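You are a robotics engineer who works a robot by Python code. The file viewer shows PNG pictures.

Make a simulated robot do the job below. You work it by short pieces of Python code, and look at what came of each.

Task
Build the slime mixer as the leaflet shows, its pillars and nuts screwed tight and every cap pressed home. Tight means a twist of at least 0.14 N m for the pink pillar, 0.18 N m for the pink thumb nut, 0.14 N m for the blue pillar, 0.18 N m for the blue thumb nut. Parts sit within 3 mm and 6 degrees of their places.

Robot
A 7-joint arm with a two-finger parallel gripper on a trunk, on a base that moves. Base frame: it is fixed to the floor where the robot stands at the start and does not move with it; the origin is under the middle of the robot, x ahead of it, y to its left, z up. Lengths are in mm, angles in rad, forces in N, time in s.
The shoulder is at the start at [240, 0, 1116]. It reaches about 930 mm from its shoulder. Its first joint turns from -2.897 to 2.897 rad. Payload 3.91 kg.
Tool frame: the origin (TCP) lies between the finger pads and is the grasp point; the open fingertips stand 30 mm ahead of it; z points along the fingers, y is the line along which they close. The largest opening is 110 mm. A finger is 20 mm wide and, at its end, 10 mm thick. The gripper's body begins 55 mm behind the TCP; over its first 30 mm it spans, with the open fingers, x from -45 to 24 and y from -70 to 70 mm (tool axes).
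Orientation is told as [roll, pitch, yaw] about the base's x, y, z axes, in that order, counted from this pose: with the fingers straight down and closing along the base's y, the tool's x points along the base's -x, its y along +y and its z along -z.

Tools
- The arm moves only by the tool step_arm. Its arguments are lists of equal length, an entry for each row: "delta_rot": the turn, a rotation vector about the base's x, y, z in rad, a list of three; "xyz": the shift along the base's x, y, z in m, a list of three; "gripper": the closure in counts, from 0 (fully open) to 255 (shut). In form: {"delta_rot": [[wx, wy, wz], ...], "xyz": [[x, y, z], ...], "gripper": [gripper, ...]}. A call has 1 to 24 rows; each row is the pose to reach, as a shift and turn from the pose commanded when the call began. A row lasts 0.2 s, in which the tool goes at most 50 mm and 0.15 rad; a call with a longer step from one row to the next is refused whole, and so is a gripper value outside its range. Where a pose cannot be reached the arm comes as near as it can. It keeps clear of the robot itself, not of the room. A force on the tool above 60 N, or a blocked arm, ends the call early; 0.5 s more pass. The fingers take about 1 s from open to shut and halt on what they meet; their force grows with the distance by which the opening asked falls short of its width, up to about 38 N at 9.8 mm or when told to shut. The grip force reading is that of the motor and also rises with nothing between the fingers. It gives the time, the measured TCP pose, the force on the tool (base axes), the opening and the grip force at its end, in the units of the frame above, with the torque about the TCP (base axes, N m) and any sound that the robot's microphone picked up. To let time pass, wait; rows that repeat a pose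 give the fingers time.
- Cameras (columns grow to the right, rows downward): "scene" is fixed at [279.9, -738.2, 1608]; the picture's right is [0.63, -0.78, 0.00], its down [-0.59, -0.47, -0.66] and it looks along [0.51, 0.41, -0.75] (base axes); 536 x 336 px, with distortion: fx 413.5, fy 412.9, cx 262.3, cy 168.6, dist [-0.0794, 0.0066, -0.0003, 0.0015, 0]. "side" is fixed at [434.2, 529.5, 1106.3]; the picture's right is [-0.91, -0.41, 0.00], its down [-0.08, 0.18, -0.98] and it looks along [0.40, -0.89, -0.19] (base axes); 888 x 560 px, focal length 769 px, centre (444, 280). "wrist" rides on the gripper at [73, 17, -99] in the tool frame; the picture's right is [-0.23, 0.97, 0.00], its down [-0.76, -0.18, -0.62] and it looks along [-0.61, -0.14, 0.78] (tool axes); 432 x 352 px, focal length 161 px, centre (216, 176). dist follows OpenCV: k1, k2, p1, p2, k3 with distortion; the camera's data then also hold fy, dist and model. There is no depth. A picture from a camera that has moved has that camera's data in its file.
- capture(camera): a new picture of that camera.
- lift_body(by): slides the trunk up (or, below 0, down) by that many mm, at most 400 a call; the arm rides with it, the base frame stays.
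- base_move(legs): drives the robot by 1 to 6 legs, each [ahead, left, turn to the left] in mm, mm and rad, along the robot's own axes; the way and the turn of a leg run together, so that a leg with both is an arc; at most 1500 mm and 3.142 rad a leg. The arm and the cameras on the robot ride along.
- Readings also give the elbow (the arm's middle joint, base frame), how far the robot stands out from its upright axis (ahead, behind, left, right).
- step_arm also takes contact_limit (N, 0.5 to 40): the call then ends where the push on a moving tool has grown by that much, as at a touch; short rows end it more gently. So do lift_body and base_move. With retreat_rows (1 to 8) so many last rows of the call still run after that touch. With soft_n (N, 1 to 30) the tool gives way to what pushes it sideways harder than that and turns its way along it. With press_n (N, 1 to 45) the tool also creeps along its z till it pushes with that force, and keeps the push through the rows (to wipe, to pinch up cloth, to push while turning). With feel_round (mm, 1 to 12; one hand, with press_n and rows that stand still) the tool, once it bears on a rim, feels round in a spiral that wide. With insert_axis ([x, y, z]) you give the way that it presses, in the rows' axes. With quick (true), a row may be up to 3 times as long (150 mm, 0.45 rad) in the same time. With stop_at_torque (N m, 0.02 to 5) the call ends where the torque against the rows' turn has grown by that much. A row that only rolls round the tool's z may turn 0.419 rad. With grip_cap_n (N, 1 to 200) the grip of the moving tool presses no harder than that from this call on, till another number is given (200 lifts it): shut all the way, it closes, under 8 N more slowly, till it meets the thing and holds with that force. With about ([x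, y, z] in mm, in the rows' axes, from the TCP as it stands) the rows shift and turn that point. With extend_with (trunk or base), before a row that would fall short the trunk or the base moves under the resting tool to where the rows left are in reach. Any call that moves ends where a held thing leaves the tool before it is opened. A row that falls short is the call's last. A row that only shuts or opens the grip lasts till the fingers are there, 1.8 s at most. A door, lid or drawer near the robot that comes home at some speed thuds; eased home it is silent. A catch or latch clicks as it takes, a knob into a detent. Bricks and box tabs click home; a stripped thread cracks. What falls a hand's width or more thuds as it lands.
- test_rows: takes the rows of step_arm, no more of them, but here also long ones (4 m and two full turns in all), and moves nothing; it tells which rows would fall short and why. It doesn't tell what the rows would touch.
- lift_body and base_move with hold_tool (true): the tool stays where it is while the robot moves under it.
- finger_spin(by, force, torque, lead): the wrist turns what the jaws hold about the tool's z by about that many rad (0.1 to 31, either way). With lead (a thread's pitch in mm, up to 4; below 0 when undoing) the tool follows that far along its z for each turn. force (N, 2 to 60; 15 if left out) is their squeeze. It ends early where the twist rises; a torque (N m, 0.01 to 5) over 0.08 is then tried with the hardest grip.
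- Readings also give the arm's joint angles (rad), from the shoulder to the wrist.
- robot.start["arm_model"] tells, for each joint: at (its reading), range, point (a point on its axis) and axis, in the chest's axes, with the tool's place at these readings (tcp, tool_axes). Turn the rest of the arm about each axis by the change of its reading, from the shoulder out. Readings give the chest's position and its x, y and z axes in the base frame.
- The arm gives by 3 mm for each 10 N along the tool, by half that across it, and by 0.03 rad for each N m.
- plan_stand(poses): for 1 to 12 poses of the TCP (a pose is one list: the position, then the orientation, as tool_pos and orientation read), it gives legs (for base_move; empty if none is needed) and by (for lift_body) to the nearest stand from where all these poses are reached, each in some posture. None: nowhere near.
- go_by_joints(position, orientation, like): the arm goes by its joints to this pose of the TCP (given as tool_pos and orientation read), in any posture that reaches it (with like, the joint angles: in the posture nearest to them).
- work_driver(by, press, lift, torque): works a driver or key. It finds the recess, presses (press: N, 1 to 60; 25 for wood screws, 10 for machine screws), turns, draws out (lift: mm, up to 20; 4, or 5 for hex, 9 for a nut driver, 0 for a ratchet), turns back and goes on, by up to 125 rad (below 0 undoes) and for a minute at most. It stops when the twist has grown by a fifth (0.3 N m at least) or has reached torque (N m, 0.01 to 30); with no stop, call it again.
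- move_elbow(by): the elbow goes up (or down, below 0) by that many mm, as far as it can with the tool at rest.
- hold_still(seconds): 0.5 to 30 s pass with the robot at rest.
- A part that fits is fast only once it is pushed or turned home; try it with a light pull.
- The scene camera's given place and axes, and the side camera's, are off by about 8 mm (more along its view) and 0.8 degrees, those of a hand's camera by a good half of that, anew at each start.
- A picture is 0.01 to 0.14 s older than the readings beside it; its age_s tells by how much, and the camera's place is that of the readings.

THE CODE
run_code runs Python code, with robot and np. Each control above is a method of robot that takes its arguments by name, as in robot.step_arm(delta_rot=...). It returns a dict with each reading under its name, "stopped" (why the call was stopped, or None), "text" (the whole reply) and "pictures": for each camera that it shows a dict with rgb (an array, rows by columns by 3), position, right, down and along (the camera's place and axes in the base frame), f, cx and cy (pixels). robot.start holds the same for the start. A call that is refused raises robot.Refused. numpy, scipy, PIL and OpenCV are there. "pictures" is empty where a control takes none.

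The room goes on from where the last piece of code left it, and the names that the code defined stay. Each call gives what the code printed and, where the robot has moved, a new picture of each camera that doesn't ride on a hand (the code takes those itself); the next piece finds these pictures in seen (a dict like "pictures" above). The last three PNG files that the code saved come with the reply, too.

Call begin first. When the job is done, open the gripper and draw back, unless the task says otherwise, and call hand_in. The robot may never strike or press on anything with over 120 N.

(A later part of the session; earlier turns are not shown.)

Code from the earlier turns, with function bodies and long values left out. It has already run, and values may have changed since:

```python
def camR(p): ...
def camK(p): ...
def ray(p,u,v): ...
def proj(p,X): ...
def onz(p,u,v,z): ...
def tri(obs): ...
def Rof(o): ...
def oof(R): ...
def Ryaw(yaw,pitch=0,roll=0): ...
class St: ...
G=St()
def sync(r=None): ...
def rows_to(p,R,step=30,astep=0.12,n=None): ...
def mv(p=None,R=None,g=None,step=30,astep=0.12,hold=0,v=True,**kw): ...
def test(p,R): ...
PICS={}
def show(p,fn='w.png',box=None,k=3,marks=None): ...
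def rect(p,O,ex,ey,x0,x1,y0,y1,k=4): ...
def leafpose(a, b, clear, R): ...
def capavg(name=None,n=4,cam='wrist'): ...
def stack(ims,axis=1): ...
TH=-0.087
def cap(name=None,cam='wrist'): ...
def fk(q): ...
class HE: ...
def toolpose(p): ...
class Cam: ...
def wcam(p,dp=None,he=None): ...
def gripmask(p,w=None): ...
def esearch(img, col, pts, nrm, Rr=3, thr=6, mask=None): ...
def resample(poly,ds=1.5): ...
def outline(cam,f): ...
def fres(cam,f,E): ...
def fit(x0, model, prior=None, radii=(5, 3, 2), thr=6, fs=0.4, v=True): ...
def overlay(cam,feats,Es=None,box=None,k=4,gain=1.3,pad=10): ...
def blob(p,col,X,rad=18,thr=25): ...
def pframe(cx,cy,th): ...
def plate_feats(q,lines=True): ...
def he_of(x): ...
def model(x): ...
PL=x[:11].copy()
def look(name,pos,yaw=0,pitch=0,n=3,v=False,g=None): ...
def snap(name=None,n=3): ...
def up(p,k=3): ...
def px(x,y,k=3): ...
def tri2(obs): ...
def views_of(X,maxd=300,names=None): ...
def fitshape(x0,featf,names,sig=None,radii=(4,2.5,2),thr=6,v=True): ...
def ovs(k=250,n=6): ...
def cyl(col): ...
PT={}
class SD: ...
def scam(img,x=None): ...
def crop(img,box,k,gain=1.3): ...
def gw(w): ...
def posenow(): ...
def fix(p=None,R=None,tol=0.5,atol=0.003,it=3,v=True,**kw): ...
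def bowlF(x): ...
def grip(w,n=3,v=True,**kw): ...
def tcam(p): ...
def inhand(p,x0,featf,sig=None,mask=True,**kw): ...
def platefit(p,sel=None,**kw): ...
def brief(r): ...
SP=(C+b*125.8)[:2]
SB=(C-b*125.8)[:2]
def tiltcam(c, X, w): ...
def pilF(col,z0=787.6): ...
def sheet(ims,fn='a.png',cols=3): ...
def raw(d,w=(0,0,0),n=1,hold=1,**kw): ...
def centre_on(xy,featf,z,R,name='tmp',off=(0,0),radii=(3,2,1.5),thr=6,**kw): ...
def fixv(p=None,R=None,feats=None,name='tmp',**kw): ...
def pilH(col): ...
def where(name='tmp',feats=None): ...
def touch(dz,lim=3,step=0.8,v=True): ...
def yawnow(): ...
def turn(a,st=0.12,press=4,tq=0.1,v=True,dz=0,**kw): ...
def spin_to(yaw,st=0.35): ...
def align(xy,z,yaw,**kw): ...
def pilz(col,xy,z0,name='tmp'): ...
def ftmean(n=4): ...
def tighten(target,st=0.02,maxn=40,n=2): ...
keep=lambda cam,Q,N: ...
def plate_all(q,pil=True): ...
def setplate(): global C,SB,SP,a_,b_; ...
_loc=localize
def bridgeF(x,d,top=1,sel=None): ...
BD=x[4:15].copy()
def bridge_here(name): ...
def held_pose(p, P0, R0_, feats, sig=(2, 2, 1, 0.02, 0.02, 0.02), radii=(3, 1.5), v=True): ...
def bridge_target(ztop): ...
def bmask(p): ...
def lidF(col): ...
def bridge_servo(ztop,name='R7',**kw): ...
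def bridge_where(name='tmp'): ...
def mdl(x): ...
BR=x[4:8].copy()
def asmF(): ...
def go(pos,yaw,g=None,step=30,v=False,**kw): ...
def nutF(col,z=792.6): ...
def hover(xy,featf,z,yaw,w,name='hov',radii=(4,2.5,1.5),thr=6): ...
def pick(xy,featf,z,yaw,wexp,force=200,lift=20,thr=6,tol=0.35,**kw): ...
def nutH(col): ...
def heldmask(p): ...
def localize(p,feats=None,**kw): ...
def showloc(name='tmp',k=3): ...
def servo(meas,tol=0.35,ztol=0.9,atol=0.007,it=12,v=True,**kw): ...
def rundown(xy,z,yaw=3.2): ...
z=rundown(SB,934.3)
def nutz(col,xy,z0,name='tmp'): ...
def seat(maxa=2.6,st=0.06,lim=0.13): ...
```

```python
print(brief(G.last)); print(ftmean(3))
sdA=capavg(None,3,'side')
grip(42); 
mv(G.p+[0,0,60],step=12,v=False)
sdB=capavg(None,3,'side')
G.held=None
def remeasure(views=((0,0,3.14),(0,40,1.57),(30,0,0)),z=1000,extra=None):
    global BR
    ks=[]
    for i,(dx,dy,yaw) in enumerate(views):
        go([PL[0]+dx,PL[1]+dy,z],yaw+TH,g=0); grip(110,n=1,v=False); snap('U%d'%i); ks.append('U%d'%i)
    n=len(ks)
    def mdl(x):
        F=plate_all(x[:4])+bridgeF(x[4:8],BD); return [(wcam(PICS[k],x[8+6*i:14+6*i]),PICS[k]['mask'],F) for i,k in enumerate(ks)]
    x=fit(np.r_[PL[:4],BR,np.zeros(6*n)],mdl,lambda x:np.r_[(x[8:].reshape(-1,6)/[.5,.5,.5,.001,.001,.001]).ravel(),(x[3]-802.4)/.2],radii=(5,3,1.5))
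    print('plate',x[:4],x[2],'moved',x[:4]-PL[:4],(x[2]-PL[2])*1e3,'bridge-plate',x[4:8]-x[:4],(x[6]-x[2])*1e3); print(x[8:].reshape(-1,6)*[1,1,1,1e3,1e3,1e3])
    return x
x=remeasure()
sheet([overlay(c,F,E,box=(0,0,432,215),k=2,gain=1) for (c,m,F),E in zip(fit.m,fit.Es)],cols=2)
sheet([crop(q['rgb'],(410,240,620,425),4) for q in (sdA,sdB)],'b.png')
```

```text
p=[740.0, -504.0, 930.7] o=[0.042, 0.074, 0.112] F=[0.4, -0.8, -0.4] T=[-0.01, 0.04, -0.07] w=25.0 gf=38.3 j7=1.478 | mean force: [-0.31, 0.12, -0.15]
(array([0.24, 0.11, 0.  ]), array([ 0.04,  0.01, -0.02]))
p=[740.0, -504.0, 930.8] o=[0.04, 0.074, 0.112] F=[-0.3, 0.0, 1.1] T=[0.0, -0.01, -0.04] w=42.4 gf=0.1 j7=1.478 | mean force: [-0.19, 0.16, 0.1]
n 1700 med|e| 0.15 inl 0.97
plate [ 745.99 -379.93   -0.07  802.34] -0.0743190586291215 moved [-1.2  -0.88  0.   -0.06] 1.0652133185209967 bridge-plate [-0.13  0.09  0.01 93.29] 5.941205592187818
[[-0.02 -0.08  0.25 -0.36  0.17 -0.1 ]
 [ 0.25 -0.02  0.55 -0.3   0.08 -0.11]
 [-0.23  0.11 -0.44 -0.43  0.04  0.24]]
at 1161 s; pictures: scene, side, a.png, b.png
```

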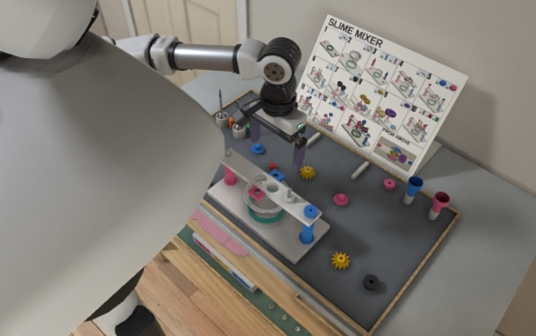

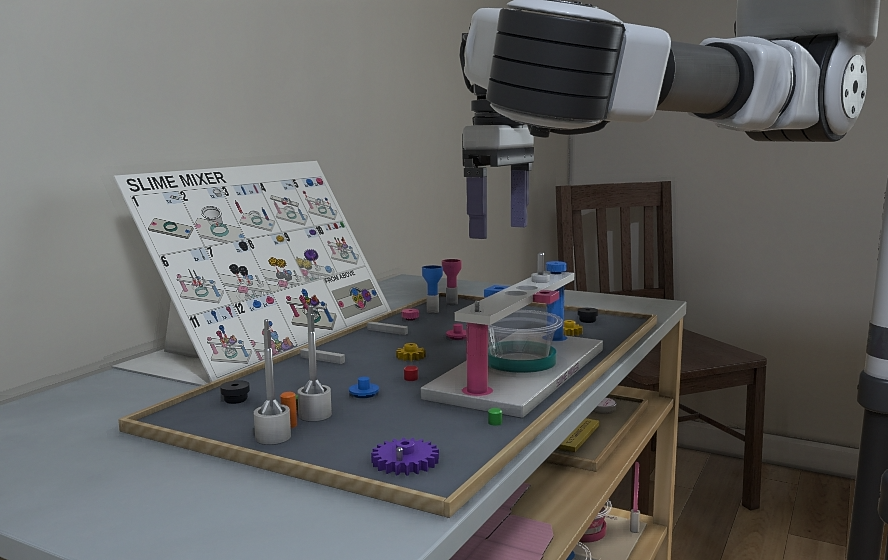

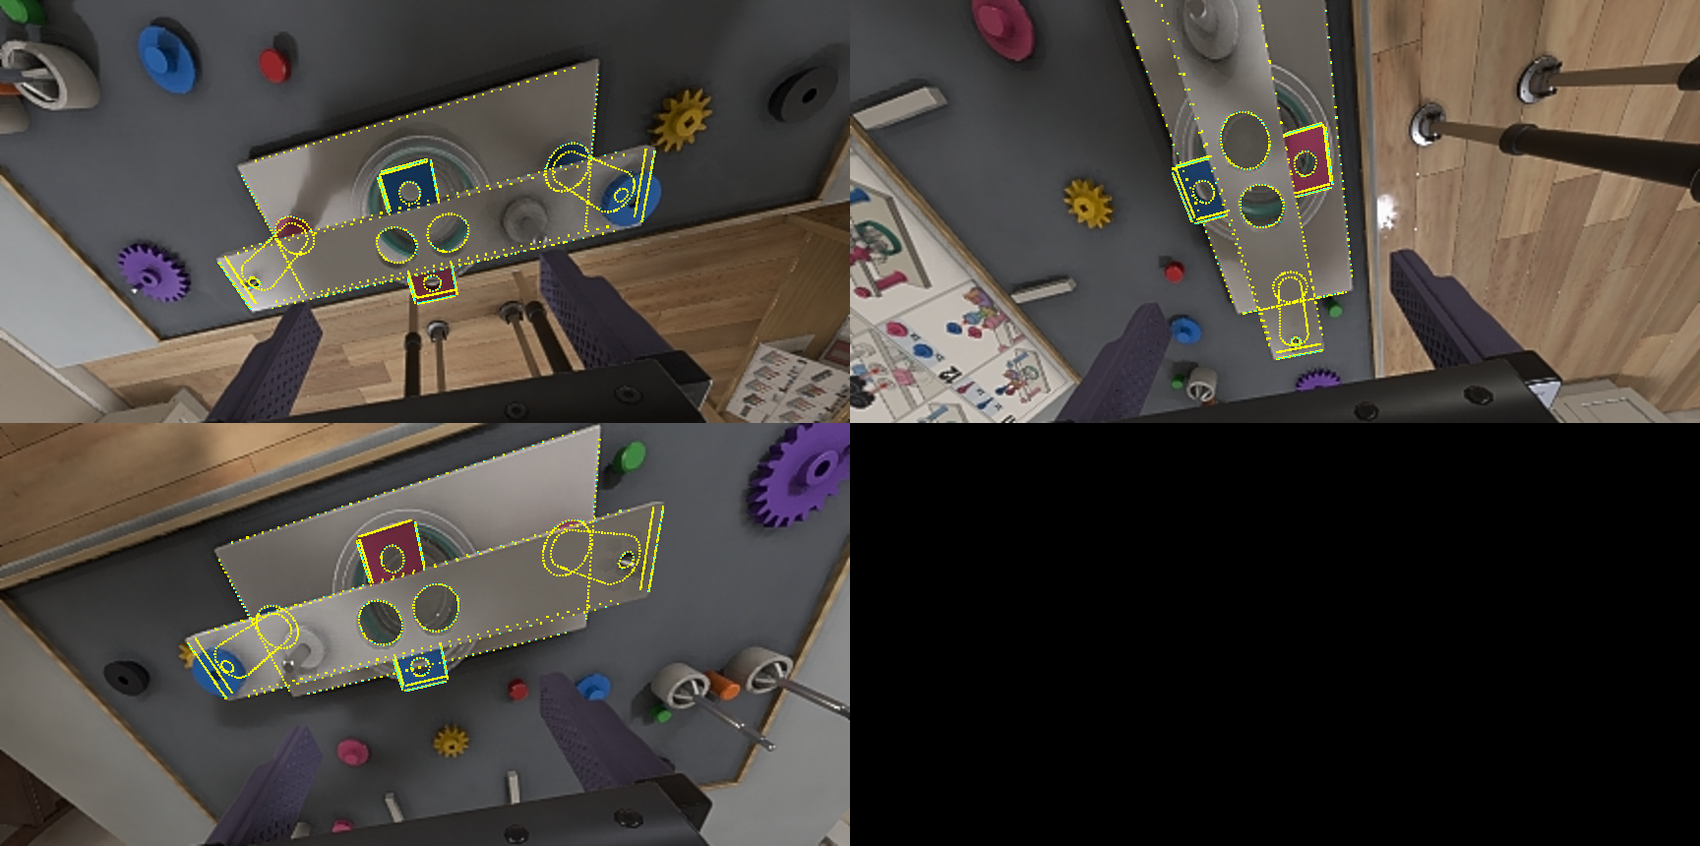

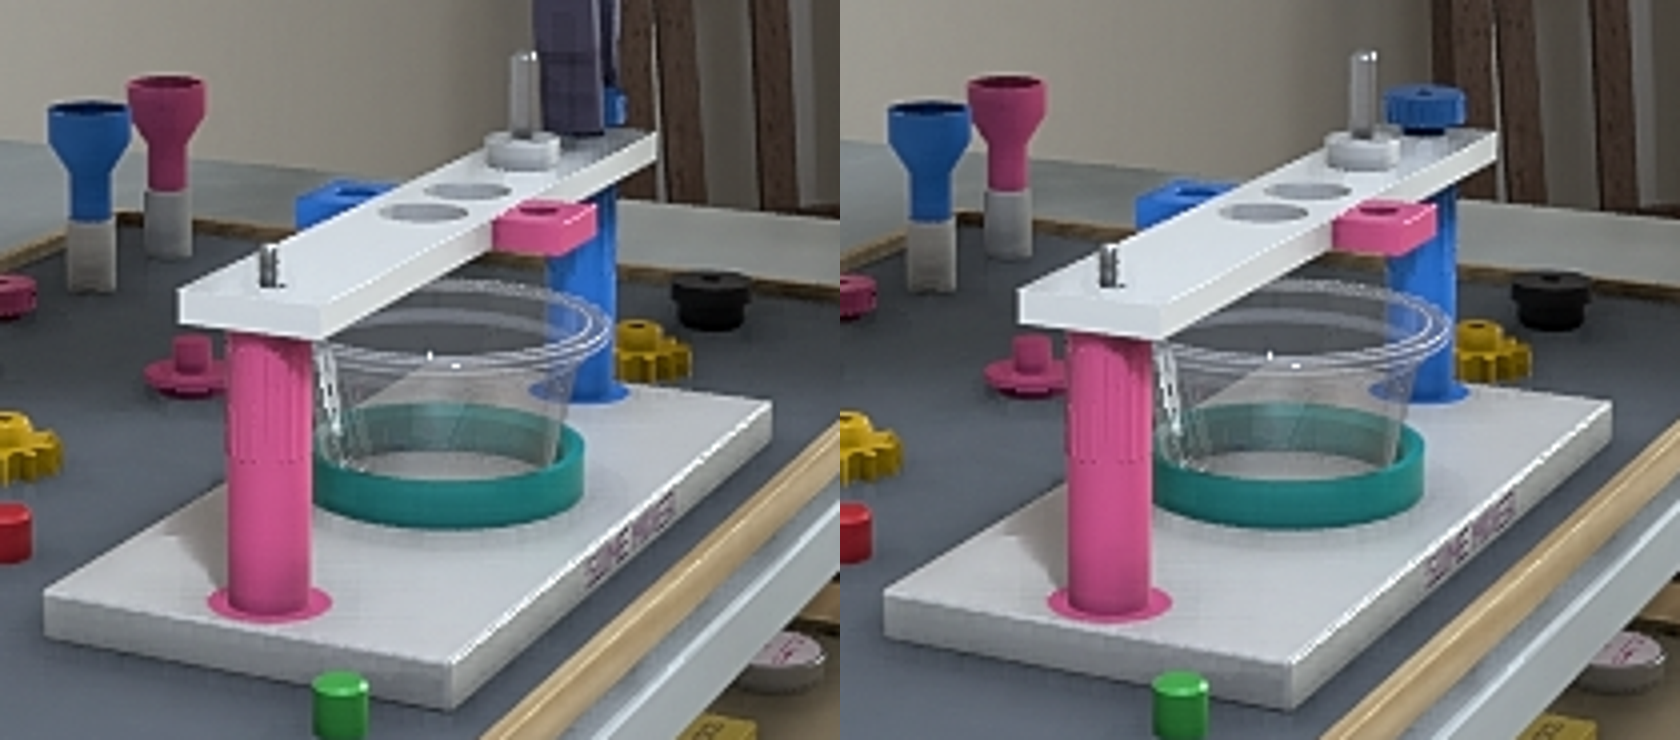

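```python
def accept(x):
    PL[:3]=x[:3]; BR[:3]=x[4:7]; BR[3]=PL[3]+x[7]-x[3]; setplate()
accept(x); BR[3]=896.0
go([*SB,1000],3.6,g=gw(42)); mv([*SB,930.3],step=12,hold=1,contact_limit=4,v=False)
G.held=[(0,0,19,14),(0,0,29,14)]
fixv(tol=0.3); print('gap',nutz('blue',SB,BR[3]))
grip(0,n=5,grip_cap_n=200)
def screw(target,maxa=3.6,big=0.15,small=0.03):
    tot=0; Tz=0; hist=[]
    for i in range(45):
        st=big if Tz<target-0.13 else small
        r=raw([0,0,-st/6.28],[0,0,-st],n=2 if st==big else 1,hold=1); tot+=st; F,T=ftmean(2 if st==big else 4); Tz=T[2]
        hist.append('%.2f:%.3f(%.0f)'%(tot,Tz,np.linalg.norm(F)))
        if '|' in brief(r).replace('| mean force',''): print(brief(r))
        if Tz>=target or r['stopped'] or tot>maxa or G.last['joint angles'][6]>2.8 or np.linalg.norm(F)>12: break
    print(' '.join(hist)); print(brief(G.last)); return Tz
screw(0.255)
```

```text
servo 1 e [ 0.17 -0.04  0.46] w [-0.82  0.07 -6.85]
gap -0.4669166880105422
p=[736.2, -504.2, 930.7] o=[0.001, 0.002, -2.677] F=[0.6, -0.5, -0.3] T=[0.0, -0.02, 0.0] w=26.8 gf=37.6 j7=-2.072 | mean force: [0.26, -0.7, 0.18]
0.15:0.150(1) 0.18:0.125(0) 0.21:0.133(3) 0.24:0.098(3) 0.39:0.150(3) 0.42:0.138(0) 0.45:0.147(3) 0.48:0.135(3) 0.51:0.125(1) 0.54:0.155(3) 0.57:0.155(3) 0.60:0.163(4) 0.63:0.138(0) 0.66:0.178(4) 0.69:0.193(4) 0.72:0.160(4) 0.75:0.175(3) 0.78:0.182(4) 0.81:0.183(3) 0.84:0.198(3) 0.87:0.182(3) 0.90:0.163(4) 0.93:0.195(3) 0.96:0.165(3) 0.99:0.188(3) 1.02:0.458(4)
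p=[737.9, -505.4, 931.0] o=[-0.002, 0.002, 2.597] F=[-0.7, 1.9, 2.5] T=[0.04, -0.01, 0.37] w=25.1 gf=37.9 j7=-1.063 | mean force: [-1.47, 1.39, 2.85]
at 1239 s; pictures: scene, side
```

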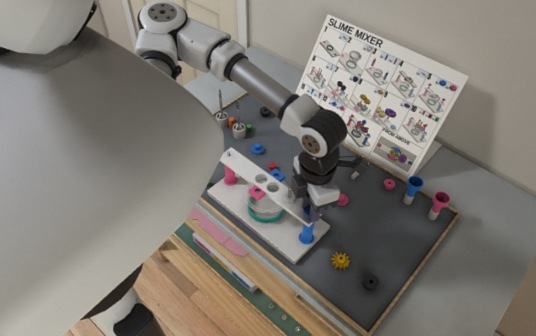

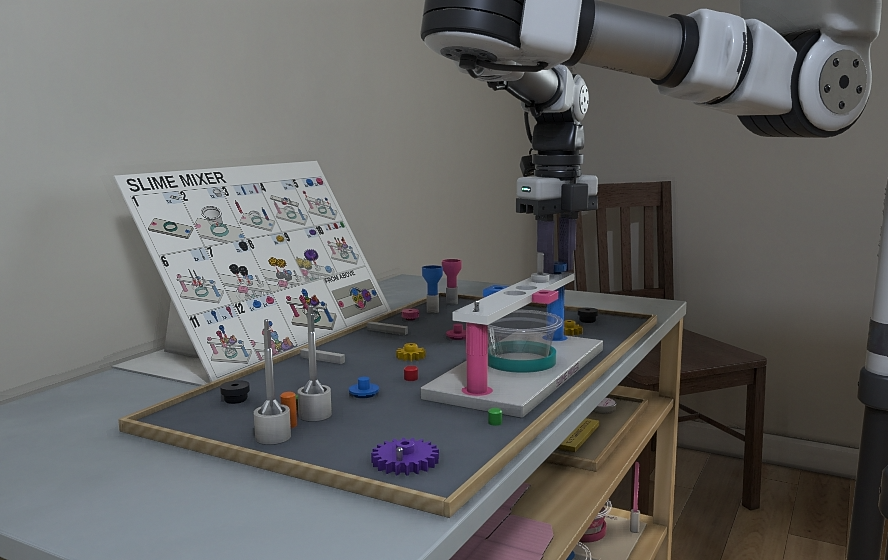

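```python
print(ftmean(3))
grip(42)
fixv([*SB,930.3],Ryaw(2.6),tol=0.3,name='n1'); print('gap',nutz('blue',SB,BR[3],'n1'))
grip(0,n=5,grip_cap_n=200)
def check_tight(target=0.24,st=0.005,maxn=12):
    hist=[]
    for i in range(maxn):
        r=raw([0,0,0],[0,0,-st]); F,T=ftmean(4); hist.append('%.3f(yaw %.3f):%.3f'%((i+1)*st,G.last['orientation'][2],T[2]))
        if '|' in brief(r).replace('| mean force',''): print(brief(r))
        if T[2]>=target: break
    print(' '.join(hist))
check_tight()
grip(42); snap('n2')
sheet([crop(PICS[k]['rgb'],(185,105,255,175),8) for k in ('n1','n2')])
```

```text
(array([-1.32,  1.72,  2.98]), array([0.02, 0.03, 0.3 ]))
p=[738.2, -505.7, 930.7] o=[0.0, 0.003, 2.583] F=[0.2, -0.1, -0.6] T=[-0.02, -0.02, 0.01] w=42.1 gf=0.1 j7=-1.051 | mean force: [-0.52, 0.71, 0.89]
   servo 4 e [-0.09 -0.34  0.34] w [-0.38  0.1   4.81]
gap 0.908945084611446
p=[736.9, -504.8, 930.4] o=[0.0, 0.002, 2.594] F=[0.5, -0.9, -0.3] T=[-0.01, -0.04, 0.02] w=25.0 gf=38.1 j7=-1.059 | mean force: [-0.24, -0.81, 0.19]
0.005(yaw 2.591):0.180 0.010(yaw 2.591):0.177 0.015(yaw 2.586):0.320
p=[735.7, -502.6, 931.5] o=[0.002, 0.004, 2.575] F=[-0.4, -0.6, 0.2] T=[-0.02, -0.01, 0.01] w=42.2 gf=0.3 j7=-1.042 | mean force: [0.45, -1.06, -0.95]
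at 1254 s; pictures: scene, side, a.png
```

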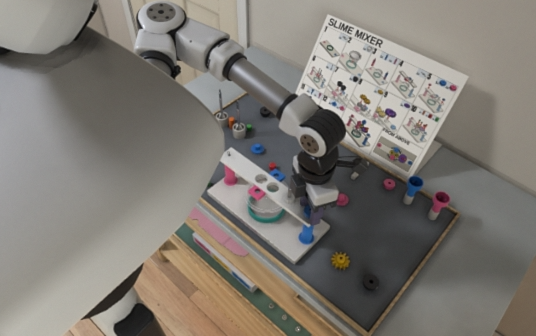

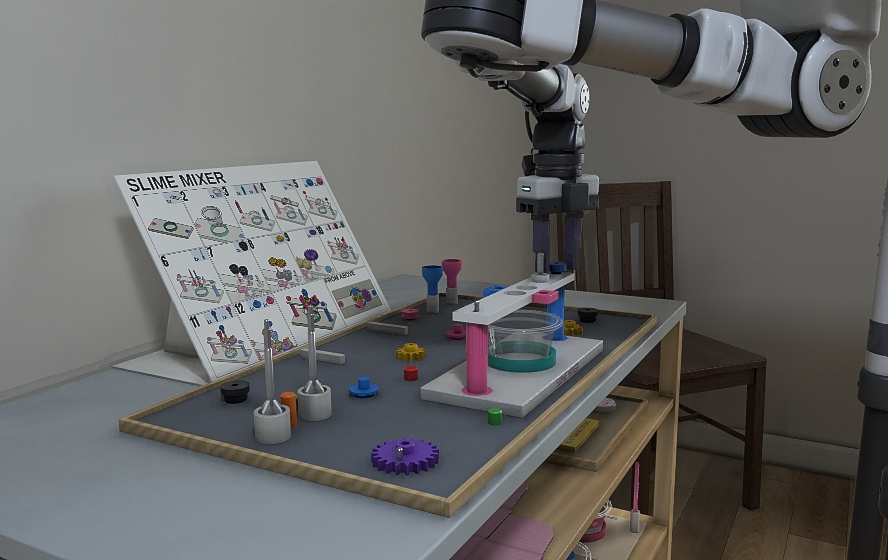

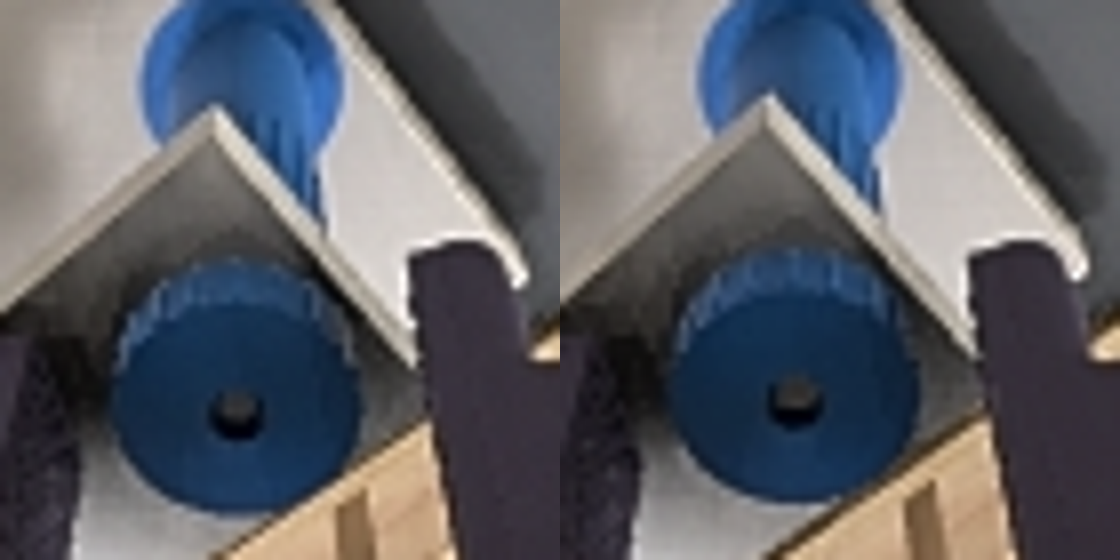

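```python
G.held=None
mv(G.p+[0,0,70],step=15,v=False)
go([900,-540,990],1.2)
x=hover(PT['pnut'][:2],nutF('pink'),905,0.25,40)
c=wcam(PICS['hov'])
sheet([up(PICS['hov'],2.5)]+ovs(500),'a.png')
X,e=tri2([(wcam(PICS['S4']),px(817,177)),(wcam(PICS['V0']),px(787,217,3.5)),(wcam(PICS['S5']),px(1050,752-645))]); print('leaflet BR',X,e)
```

```text
n 63 med|e| 0.19 inl 1.00
   hover fit [1007.47 -578.66] [ 0.48 -0.53]
leaflet BR [1058.77 -612.57  785.88] [0.95 1.54 0.64]
at 1261 s; pictures: scene, side, a.png
```

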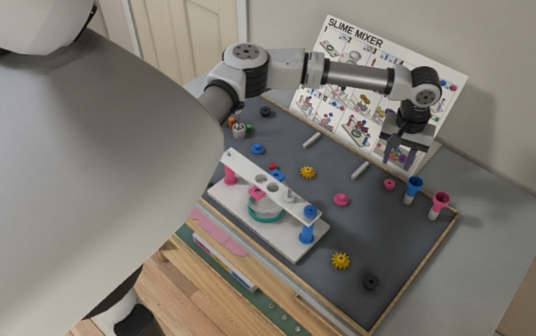

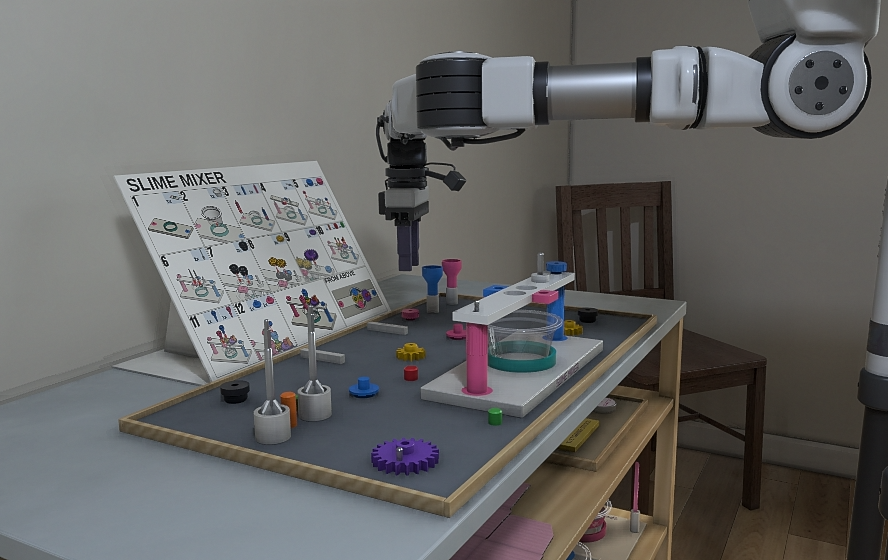

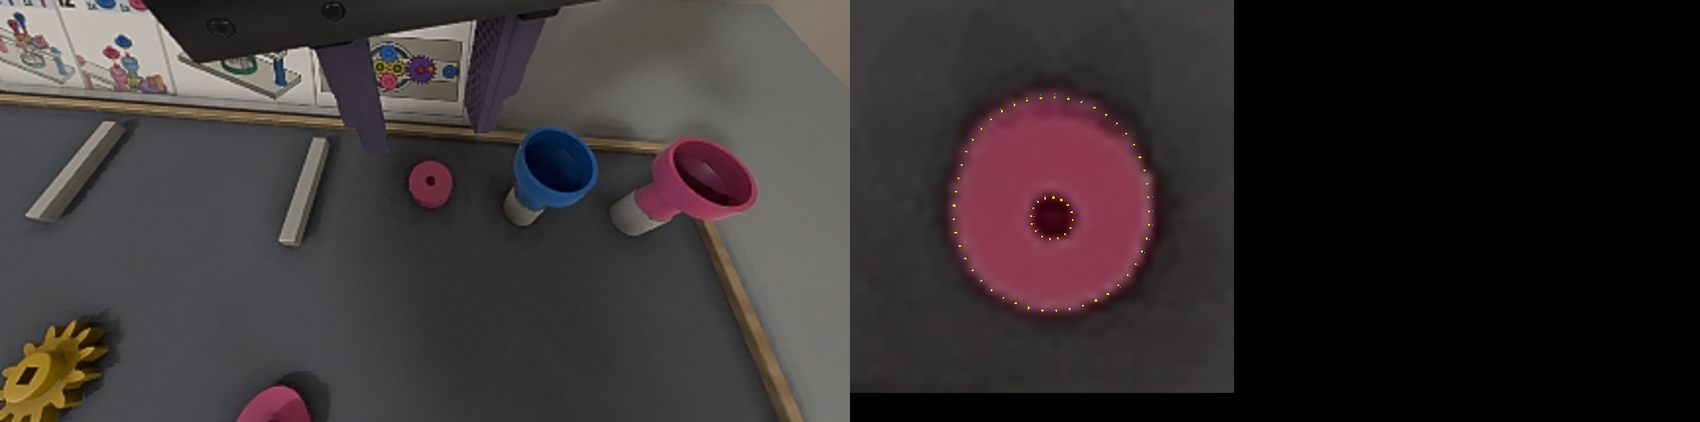

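```python
go([*x,905],0.45)
Pz=pick(x,nutF('pink'),821,0.45,28)
p=snap('h'); h=inhand(p,[0,0,Pz-801.9],nutH('pink'),sig=[2,2,.4],radii=(2.5,1.5)); print(Pz,h,fit.sd)
sheet([up(p,2.5)]+ovs(500),'a.png')
G.held=[(0,0,19,14),(0,0,29,14)]
mv([G.p[0],G.p[1],930],step=15,v=False); mv([950,-520,985],step=25,v=False)
go([*SP,985],3.9)
mv([*SP,945],step=10,hold=1,v=False)
p=snap('tmp'); P,Rt=localize(p,sig=(2,2,.5,.001,.001,.01),radii=(4,2.5,1.5))
sheet([showloc(),crop(capavg(None,2,'side')['rgb'],(440,255,520,335),8)],'b.png')
```

```text
servo 4 e [-0.03  0.01 -0.79] w [-0.71 -0.3   7.73]
   part at [1007.2 -578.2] edges 66
p=[1006.6, -578.0, 822.3] o=[0.001, 0.001, 0.442] F=[-0.6, 0.3, -0.2] T=[-0.03, 0.04, 0.0] w=25.6 gf=37.5 j7=1.681 | mean force: [0.16, 0.07, -0.04]
n 29 med|e| 0.26 inl 1.00
821.7945965283785 [ 0.23 -0.02 19.59] [0.25 0.33 0.37]
n 205 med|e| 0.19 inl 0.88
  loc [-1.23  0.72 -0.37 -0.83 -0.12  0.32]
at 1283 s; pictures: scene, side, a.png, b.png
```

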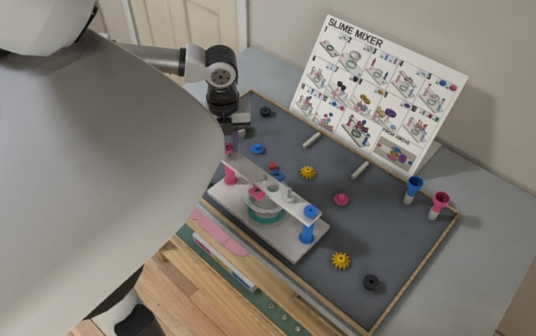

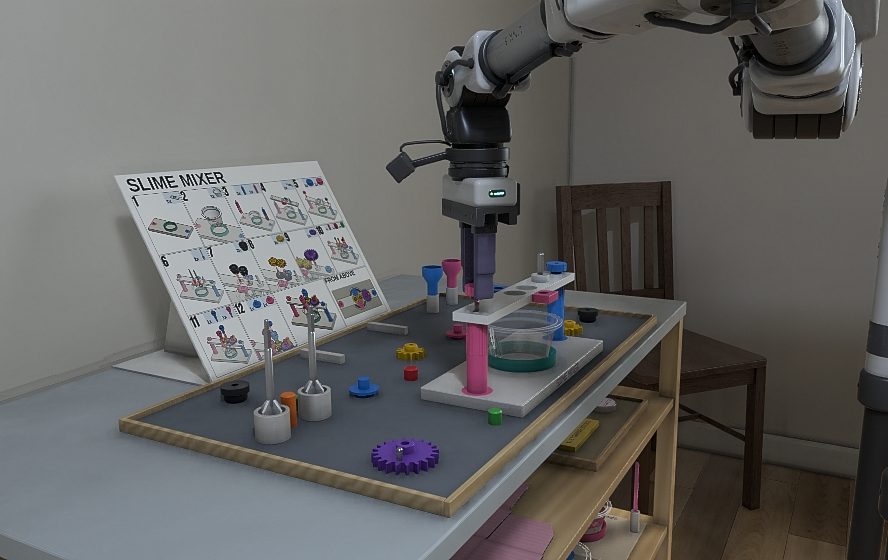

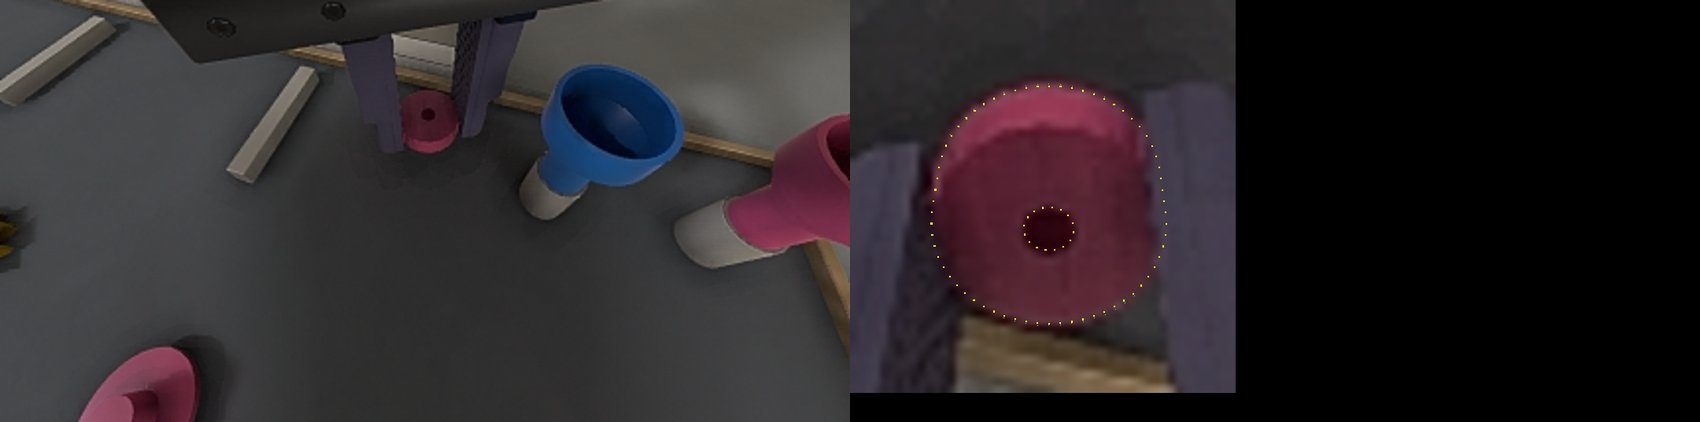

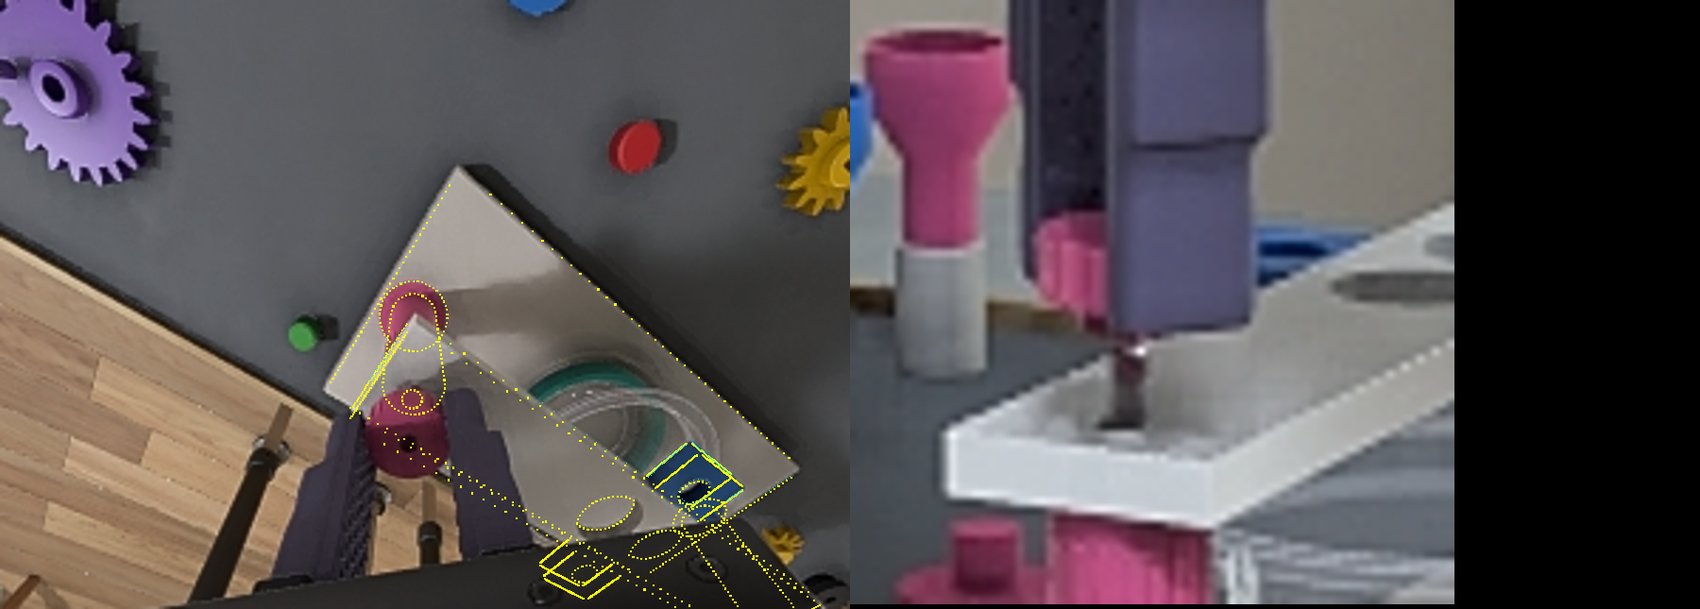

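```python
FPL=[plate_all(PL)[i] for i in (0,1,2,3,4,6)]
def localize(p,feats=None,**kw):
    m=p['mask']; p['mask']=heldmask(p); kw.setdefault('sig',LSIG); kw.setdefault('radii',(3,1.5)); out=_loc(p,feats or LF(),**kw); p['mask']=m; return out
LSIG=(1.5,1.5,.5,.001,.001,.004); LF=lambda: plate_all(PL)
fixv([*SP,944.5],tol=0.3); print(fit.sd)
im=showloc()
r=touch(14); P,Rt=where(); print(P[:2]-SP,'nut bottom above bridge',P[2]-34-BR[3])
sheet([im])
```

```text
servo 12 e [ 0.05 -0.55  0.65] w [0.16 1.73 8.26]
[0.28 0.24 0.44 0.   0.   0.  ]
p=[754.8, -255.1, 935.7] o=[0.001, 0.002, -2.389] F=[0.8, 1.4, 1.2] T=[0.05, -0.01, 0.02] w=25.6 gf=37.8 j7=-1.548 | stopped in row 12: the force on the tool changed by as much as was asked
[-0.08 -0.28] nut bottom above bridge 5.3288999440381986
at 1292 s; pictures: scene, side, a.png
```

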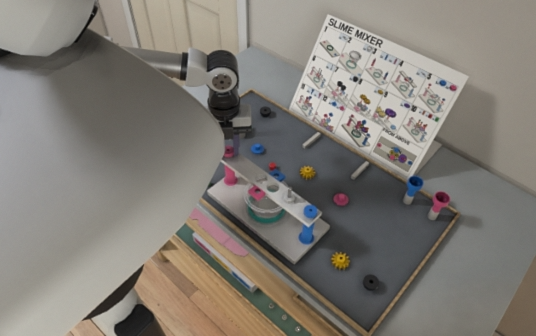

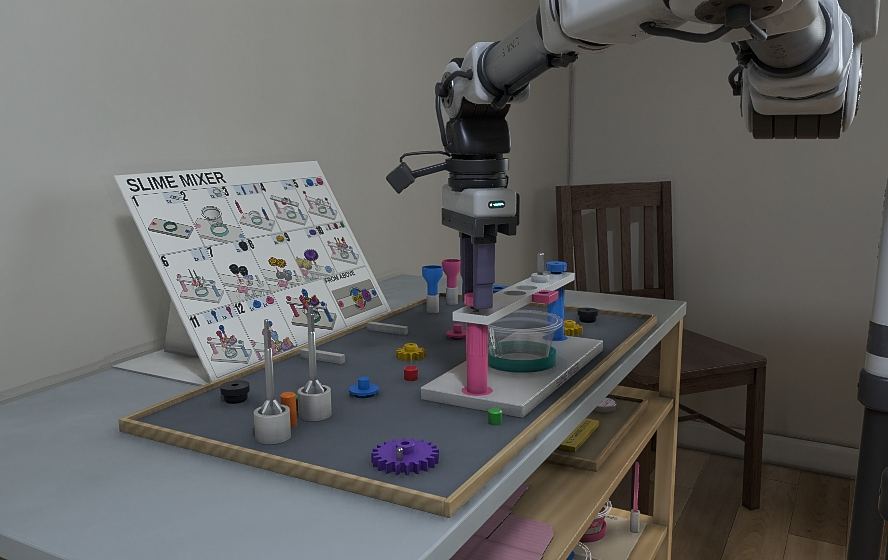

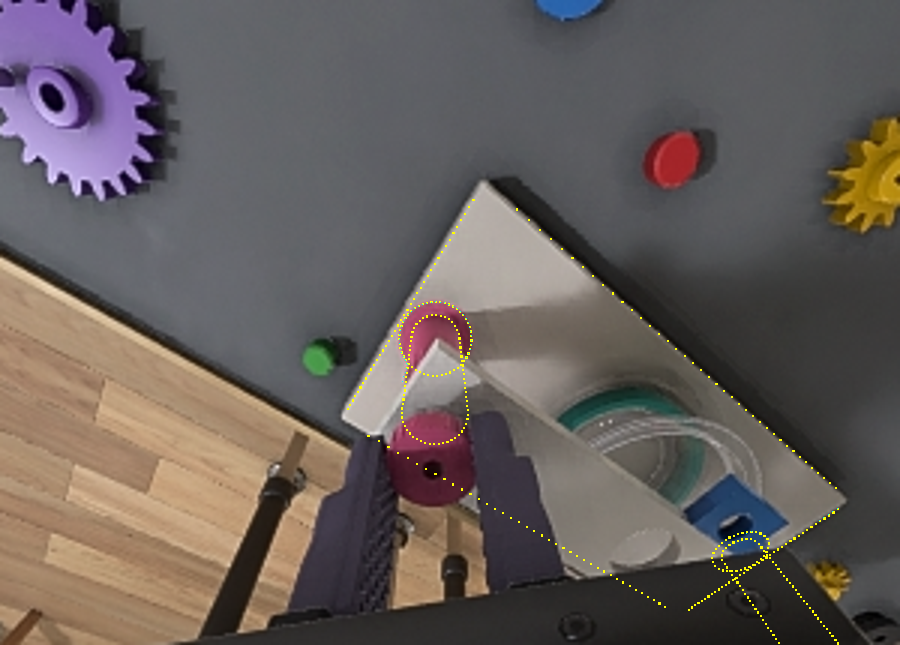

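```python
for i in range(2):
    r=turn(1.8,press=3,tq=0.2); P,Rt=where(); print('   ',P[:2]-SP,'gap',P[2]-34-BR[3],'yaw',yawnow())
    if r['stopped']: break
r=raw([0,0,1.5],n=3,hold=3); print(brief(r))
r=raw([0,0,1.0],n=3,hold=3); print(brief(r)); P,Rt=where(); print('   ',P[:2]-SP,'gap',P[2]-34-BR[3])
assert r['mean force'][2]<-1.5
raw([0,0,-1.5],n=2)
grip(41,v=False)
z=rundown(SP,934.5,3.3); print(z)
print('gap',nutz('pink',SP,BR[3])); sheet(ovs(400)+[crop(capavg(None,2,'side')['rgb'],(440,270,520,340),8)])
```

```text
p=[755.1, -254.8, 935.4] o=[0.006, 0.003, 2.096] F=[0.1, 3.2, 2.2] T=[-0.08, 0.09, 0.02] w=25.1 gf=37.7 j7=0.25
    [ 0.22 -0.4 ] gap 5.204773457754868 yaw 2.096
p=[756.1, -254.7, 934.3] o=[0.007, -0.003, 0.295] F=[0.7, 2.0, 2.5] T=[0.23, 0.16, 0.05] w=25.1 gf=38.4 j7=2.039
    [ 0.09 -0.56] gap 4.023171255687544 yaw 0.295
p=[756.2, -254.7, 934.3] o=[0.004, 0.0, 0.291] F=[0.5, 3.5, -0.2] T=[0.24, 0.01, 0.03] w=25.2 gf=38.4 j7=2.044 | mean force: [0.85, 2.93, -0.11]
p=[756.2, -254.6, 934.3] o=[0.002, 0.002, 0.291] F=[1.1, 3.3, -1.6] T=[0.21, 0.08, 0.02] w=25.2 gf=38.5 j7=2.046 | mean force: [0.99, 3.19, -2.21]
    [ 0.11 -0.49] gap 4.262365482176278
   servo 0 e [-0.35  0.11  0.09] w [ 5.95 -2.44 -8.8 ]
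p=[755.5, -254.6, 929.7] o=[0.005, 0.007, -0.21] F=[0.5, 0.1, 0.3] T=[0.01, -0.01, -0.04] w=40.9 gf=0.0 j7=2.543 | mean force: [0.16, 0.14, -0.07] | fingers rolled: 19.199 | strokes: 7
   servo 3 e [-0.17 -0.46 -0.24] w [6.32 3.51 3.89]
p=[755.8, -255.3, 932.0] o=[-0.008, 0.002, 1.806] F=[0.3, 0.1, -0.4] T=[0.01, -0.03, 0.01] w=42.8 gf=0.0 j7=0.529 | mean force: [0.11, 0.02, -0.26] | fingers rolled: 1.885 | strokes: 3 | stopped: the twist at the wrist rose to the torque asked for
931.1443771798505
gap 1.2630346661047724
at 1389 s; pictures: scene, side, a.png
```

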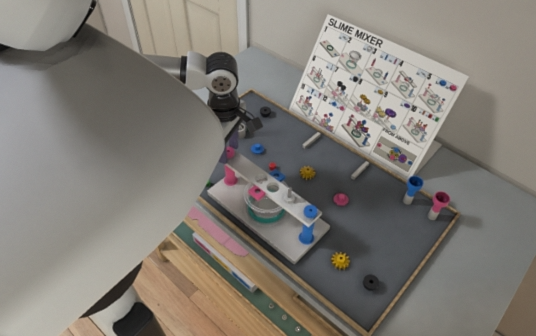

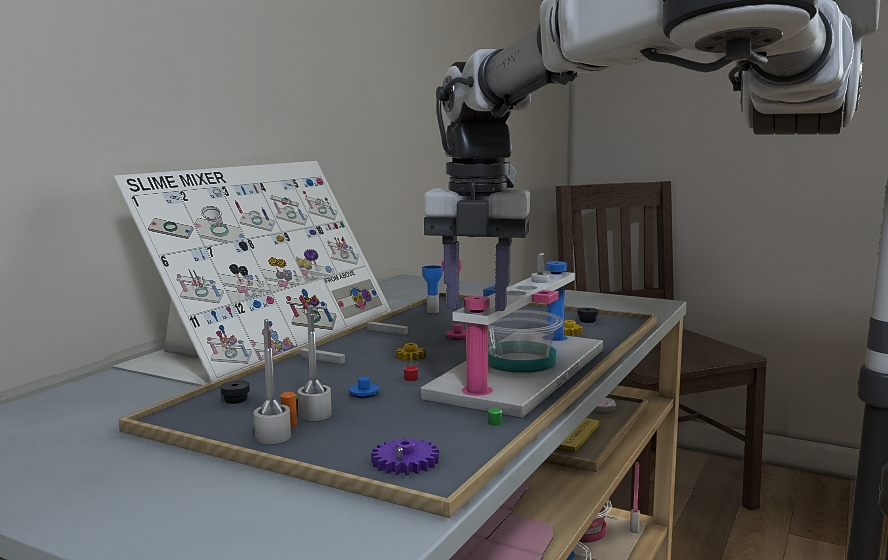

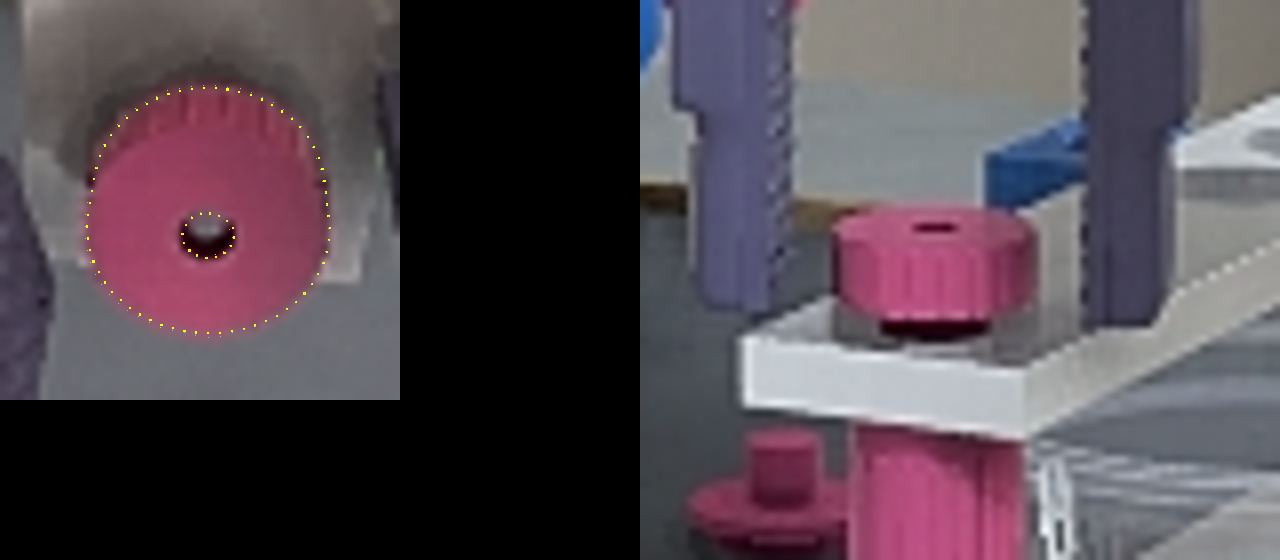

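```python
def screw(target,maxa=5.2):
    tot=0; Tz=0; hist=[]; Ts=[0]
    for i in range(70):
        m=max(Ts[-3:]); st=0.2 if m<0.09 else (0.08 if m<0.14 else 0.02)
        r=raw([0,0,-st/6.28],[0,0,-st],n=2 if st>0.1 else 1,hold=1); tot+=st; F,T=ftmean(3); Tz=T[2]; Ts.append(Tz)
        hist.append('%.2f:%.3f(%.0f)'%(tot,Tz,np.linalg.norm(F)))
        if '|' in brief(r).replace('| mean force',''): print(brief(r))
        if Tz>=target or r['stopped'] or tot>maxa or G.last['joint angles'][6]>2.75 or np.linalg.norm(F)>12: break
    print(' '.join(hist)); print(brief(G.last)); return Tz
G.g=gw(41)
align(SP,930.5,4.7,tol=0.3)
grip(0,n=5,grip_cap_n=200)
screw(0.255)
```

```text
servo 12 e [ 0.32  0.65 -0.1 ] w [-5.55  0.33 -0.34]
p=[755.5, -256.8, 930.3] o=[-0.002, 0.007, -1.581] F=[1.9, 0.1, 0.6] T=[0.05, 0.11, 0.09] w=25.3 gf=38.0 j7=-2.368 | mean force: [0.89, -0.14, 0.17]
0.20:0.070(1) 0.40:0.073(1) 0.60:0.070(3) 0.80:0.093(1) 0.88:0.057(3) 0.96:0.063(2) 1.04:0.080(3) 1.24:0.123(3) 1.32:0.077(3) 1.40:0.110(3) 1.48:0.090(3) 1.56:0.093(4) 1.64:0.103(3) 1.72:0.090(4) 1.80:0.130(3) 1.88:0.110(3) 1.96:0.117(6) 2.04:0.117(4) 2.12:0.123(4) 2.20:0.147(2) 2.22:0.123(2) 2.24:0.153(3) 2.26:0.120(4) 2.28:0.130(3) 2.30:0.133(4) 2.38:0.137(4) 2.46:0.150(4) 2.48:0.153(3) 2.50:0.147(4) 2.52:0.120(5) 2.54:0.157(6) 2.56:0.163(5) 2.58:0.133(5) 2.60:0.180(5) 2.62:0.157(5) 2.64:0.153(5) 2.66:0.157(5) 2.68:0.160(4) 2.70:0.137(4) 2.72:0.160(5) 2.74:0.127(4) 2.76:0.157(4) 2.78:0.153(3) 2.80:0.170(5) 2.82:0.160(4) 2.84:0.160(4) 2.86:0.173(4) 2.88:0.147(4) 2.90:0.183(4) 2.92:0.143(1) 2.94:0.180(0) 2.96:0.187(3) 2.98:0.173(3) 3.00:0.193(3) 3.02:0.207(1) 3.04:0.173(3) 3.06:0.173(0) 3.08:0.203(4) 3.10:0.193(3) 3.12:0.193(4) 3.14:0.190(0) 3.16:0.183(0) 3.18:0.177(0) 3.20:0.250(3) 3.22:0.500(1)
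p=[755.8, -254.1, 929.7] o=[-0.003, 0.002, 1.493] F=[0.4, 0.1, -0.4] T=[-0.01, 0.01, 0.43] w=25.1 gf=37.8 j7=0.85 | mean force: [0.22, -0.6, -0.11]
at 1533 s; pictures: scene, side
```

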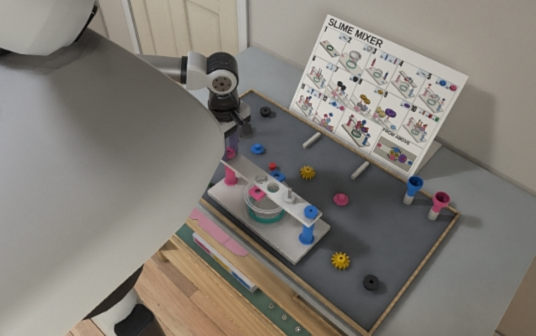

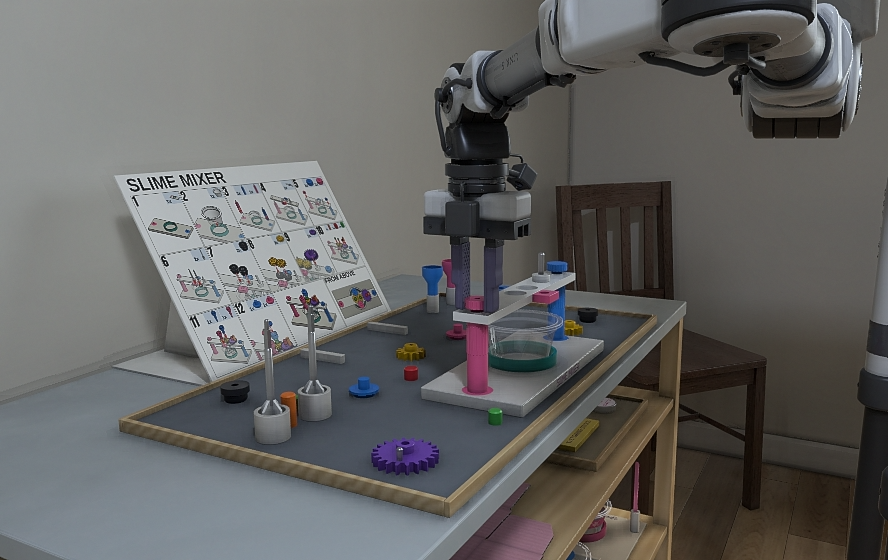

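```python
grip(44)
G.held=None
mv(G.p+[0,0,70],step=15,v=False)
x=remeasure(views=((30,0,0),(0,40,1.57),(0,0,3.14),(0,-30,4.4)))
accept(x); print(BR)
sheet([overlay(c,F,E,box=(0,0,432,215),k=2,gain=1) for (c,m,F),E in zip(fit.m,fit.Es)],cols=2)
for k in ('U0','U1','U2','U3'): localize(PICS[k],asmF(),v=False)
xb=fitshape([PL[0],PL[1],857.6],lambda x:[('out','white',[(x[0],x[1],x[2],54.6)])],['U0','U1','U2','U3'],thr=4,radii=(2.5,1.5)); print('bowl',xb,xb[:2]-PL[:2])
```

```text
p=[755.2, -255.7, 931.5] o=[-0.002, 0.003, 1.472] F=[-0.2, 0.4, -0.1] T=[0.0, -0.02, -0.01] w=43.9 gf=0.0 j7=0.864 | mean force: [0.72, 0.02, 0.17]
n 1993 med|e| 0.15 inl 0.95
plate [ 746.56 -380.49   -0.08  802.34] -0.07918926366084973 moved [ 0.58 -0.56 -0.   -0.06] -4.870205031728234 bridge-plate [ 0.67  0.07 -0.   93.35] -4.222723673372397
[[ 0.14 -0.04  0.24 -0.03 -0.81  0.12]
 [-0.36  0.69  0.36  0.03 -0.29 -0.88]
 [ 0.55 -0.32  0.24  0.27  0.53  0.49]
 [-0.33 -0.34 -0.45 -0.24  1.13  0.25]]
[ 747.23 -380.42   -0.08  895.75]
n 375 med|e| 0.15 inl 0.95
bowl [ 747.94 -380.86  858.  ] [ 1.38 -0.38]
at 1550 s; pictures: scene, side, a.png
```

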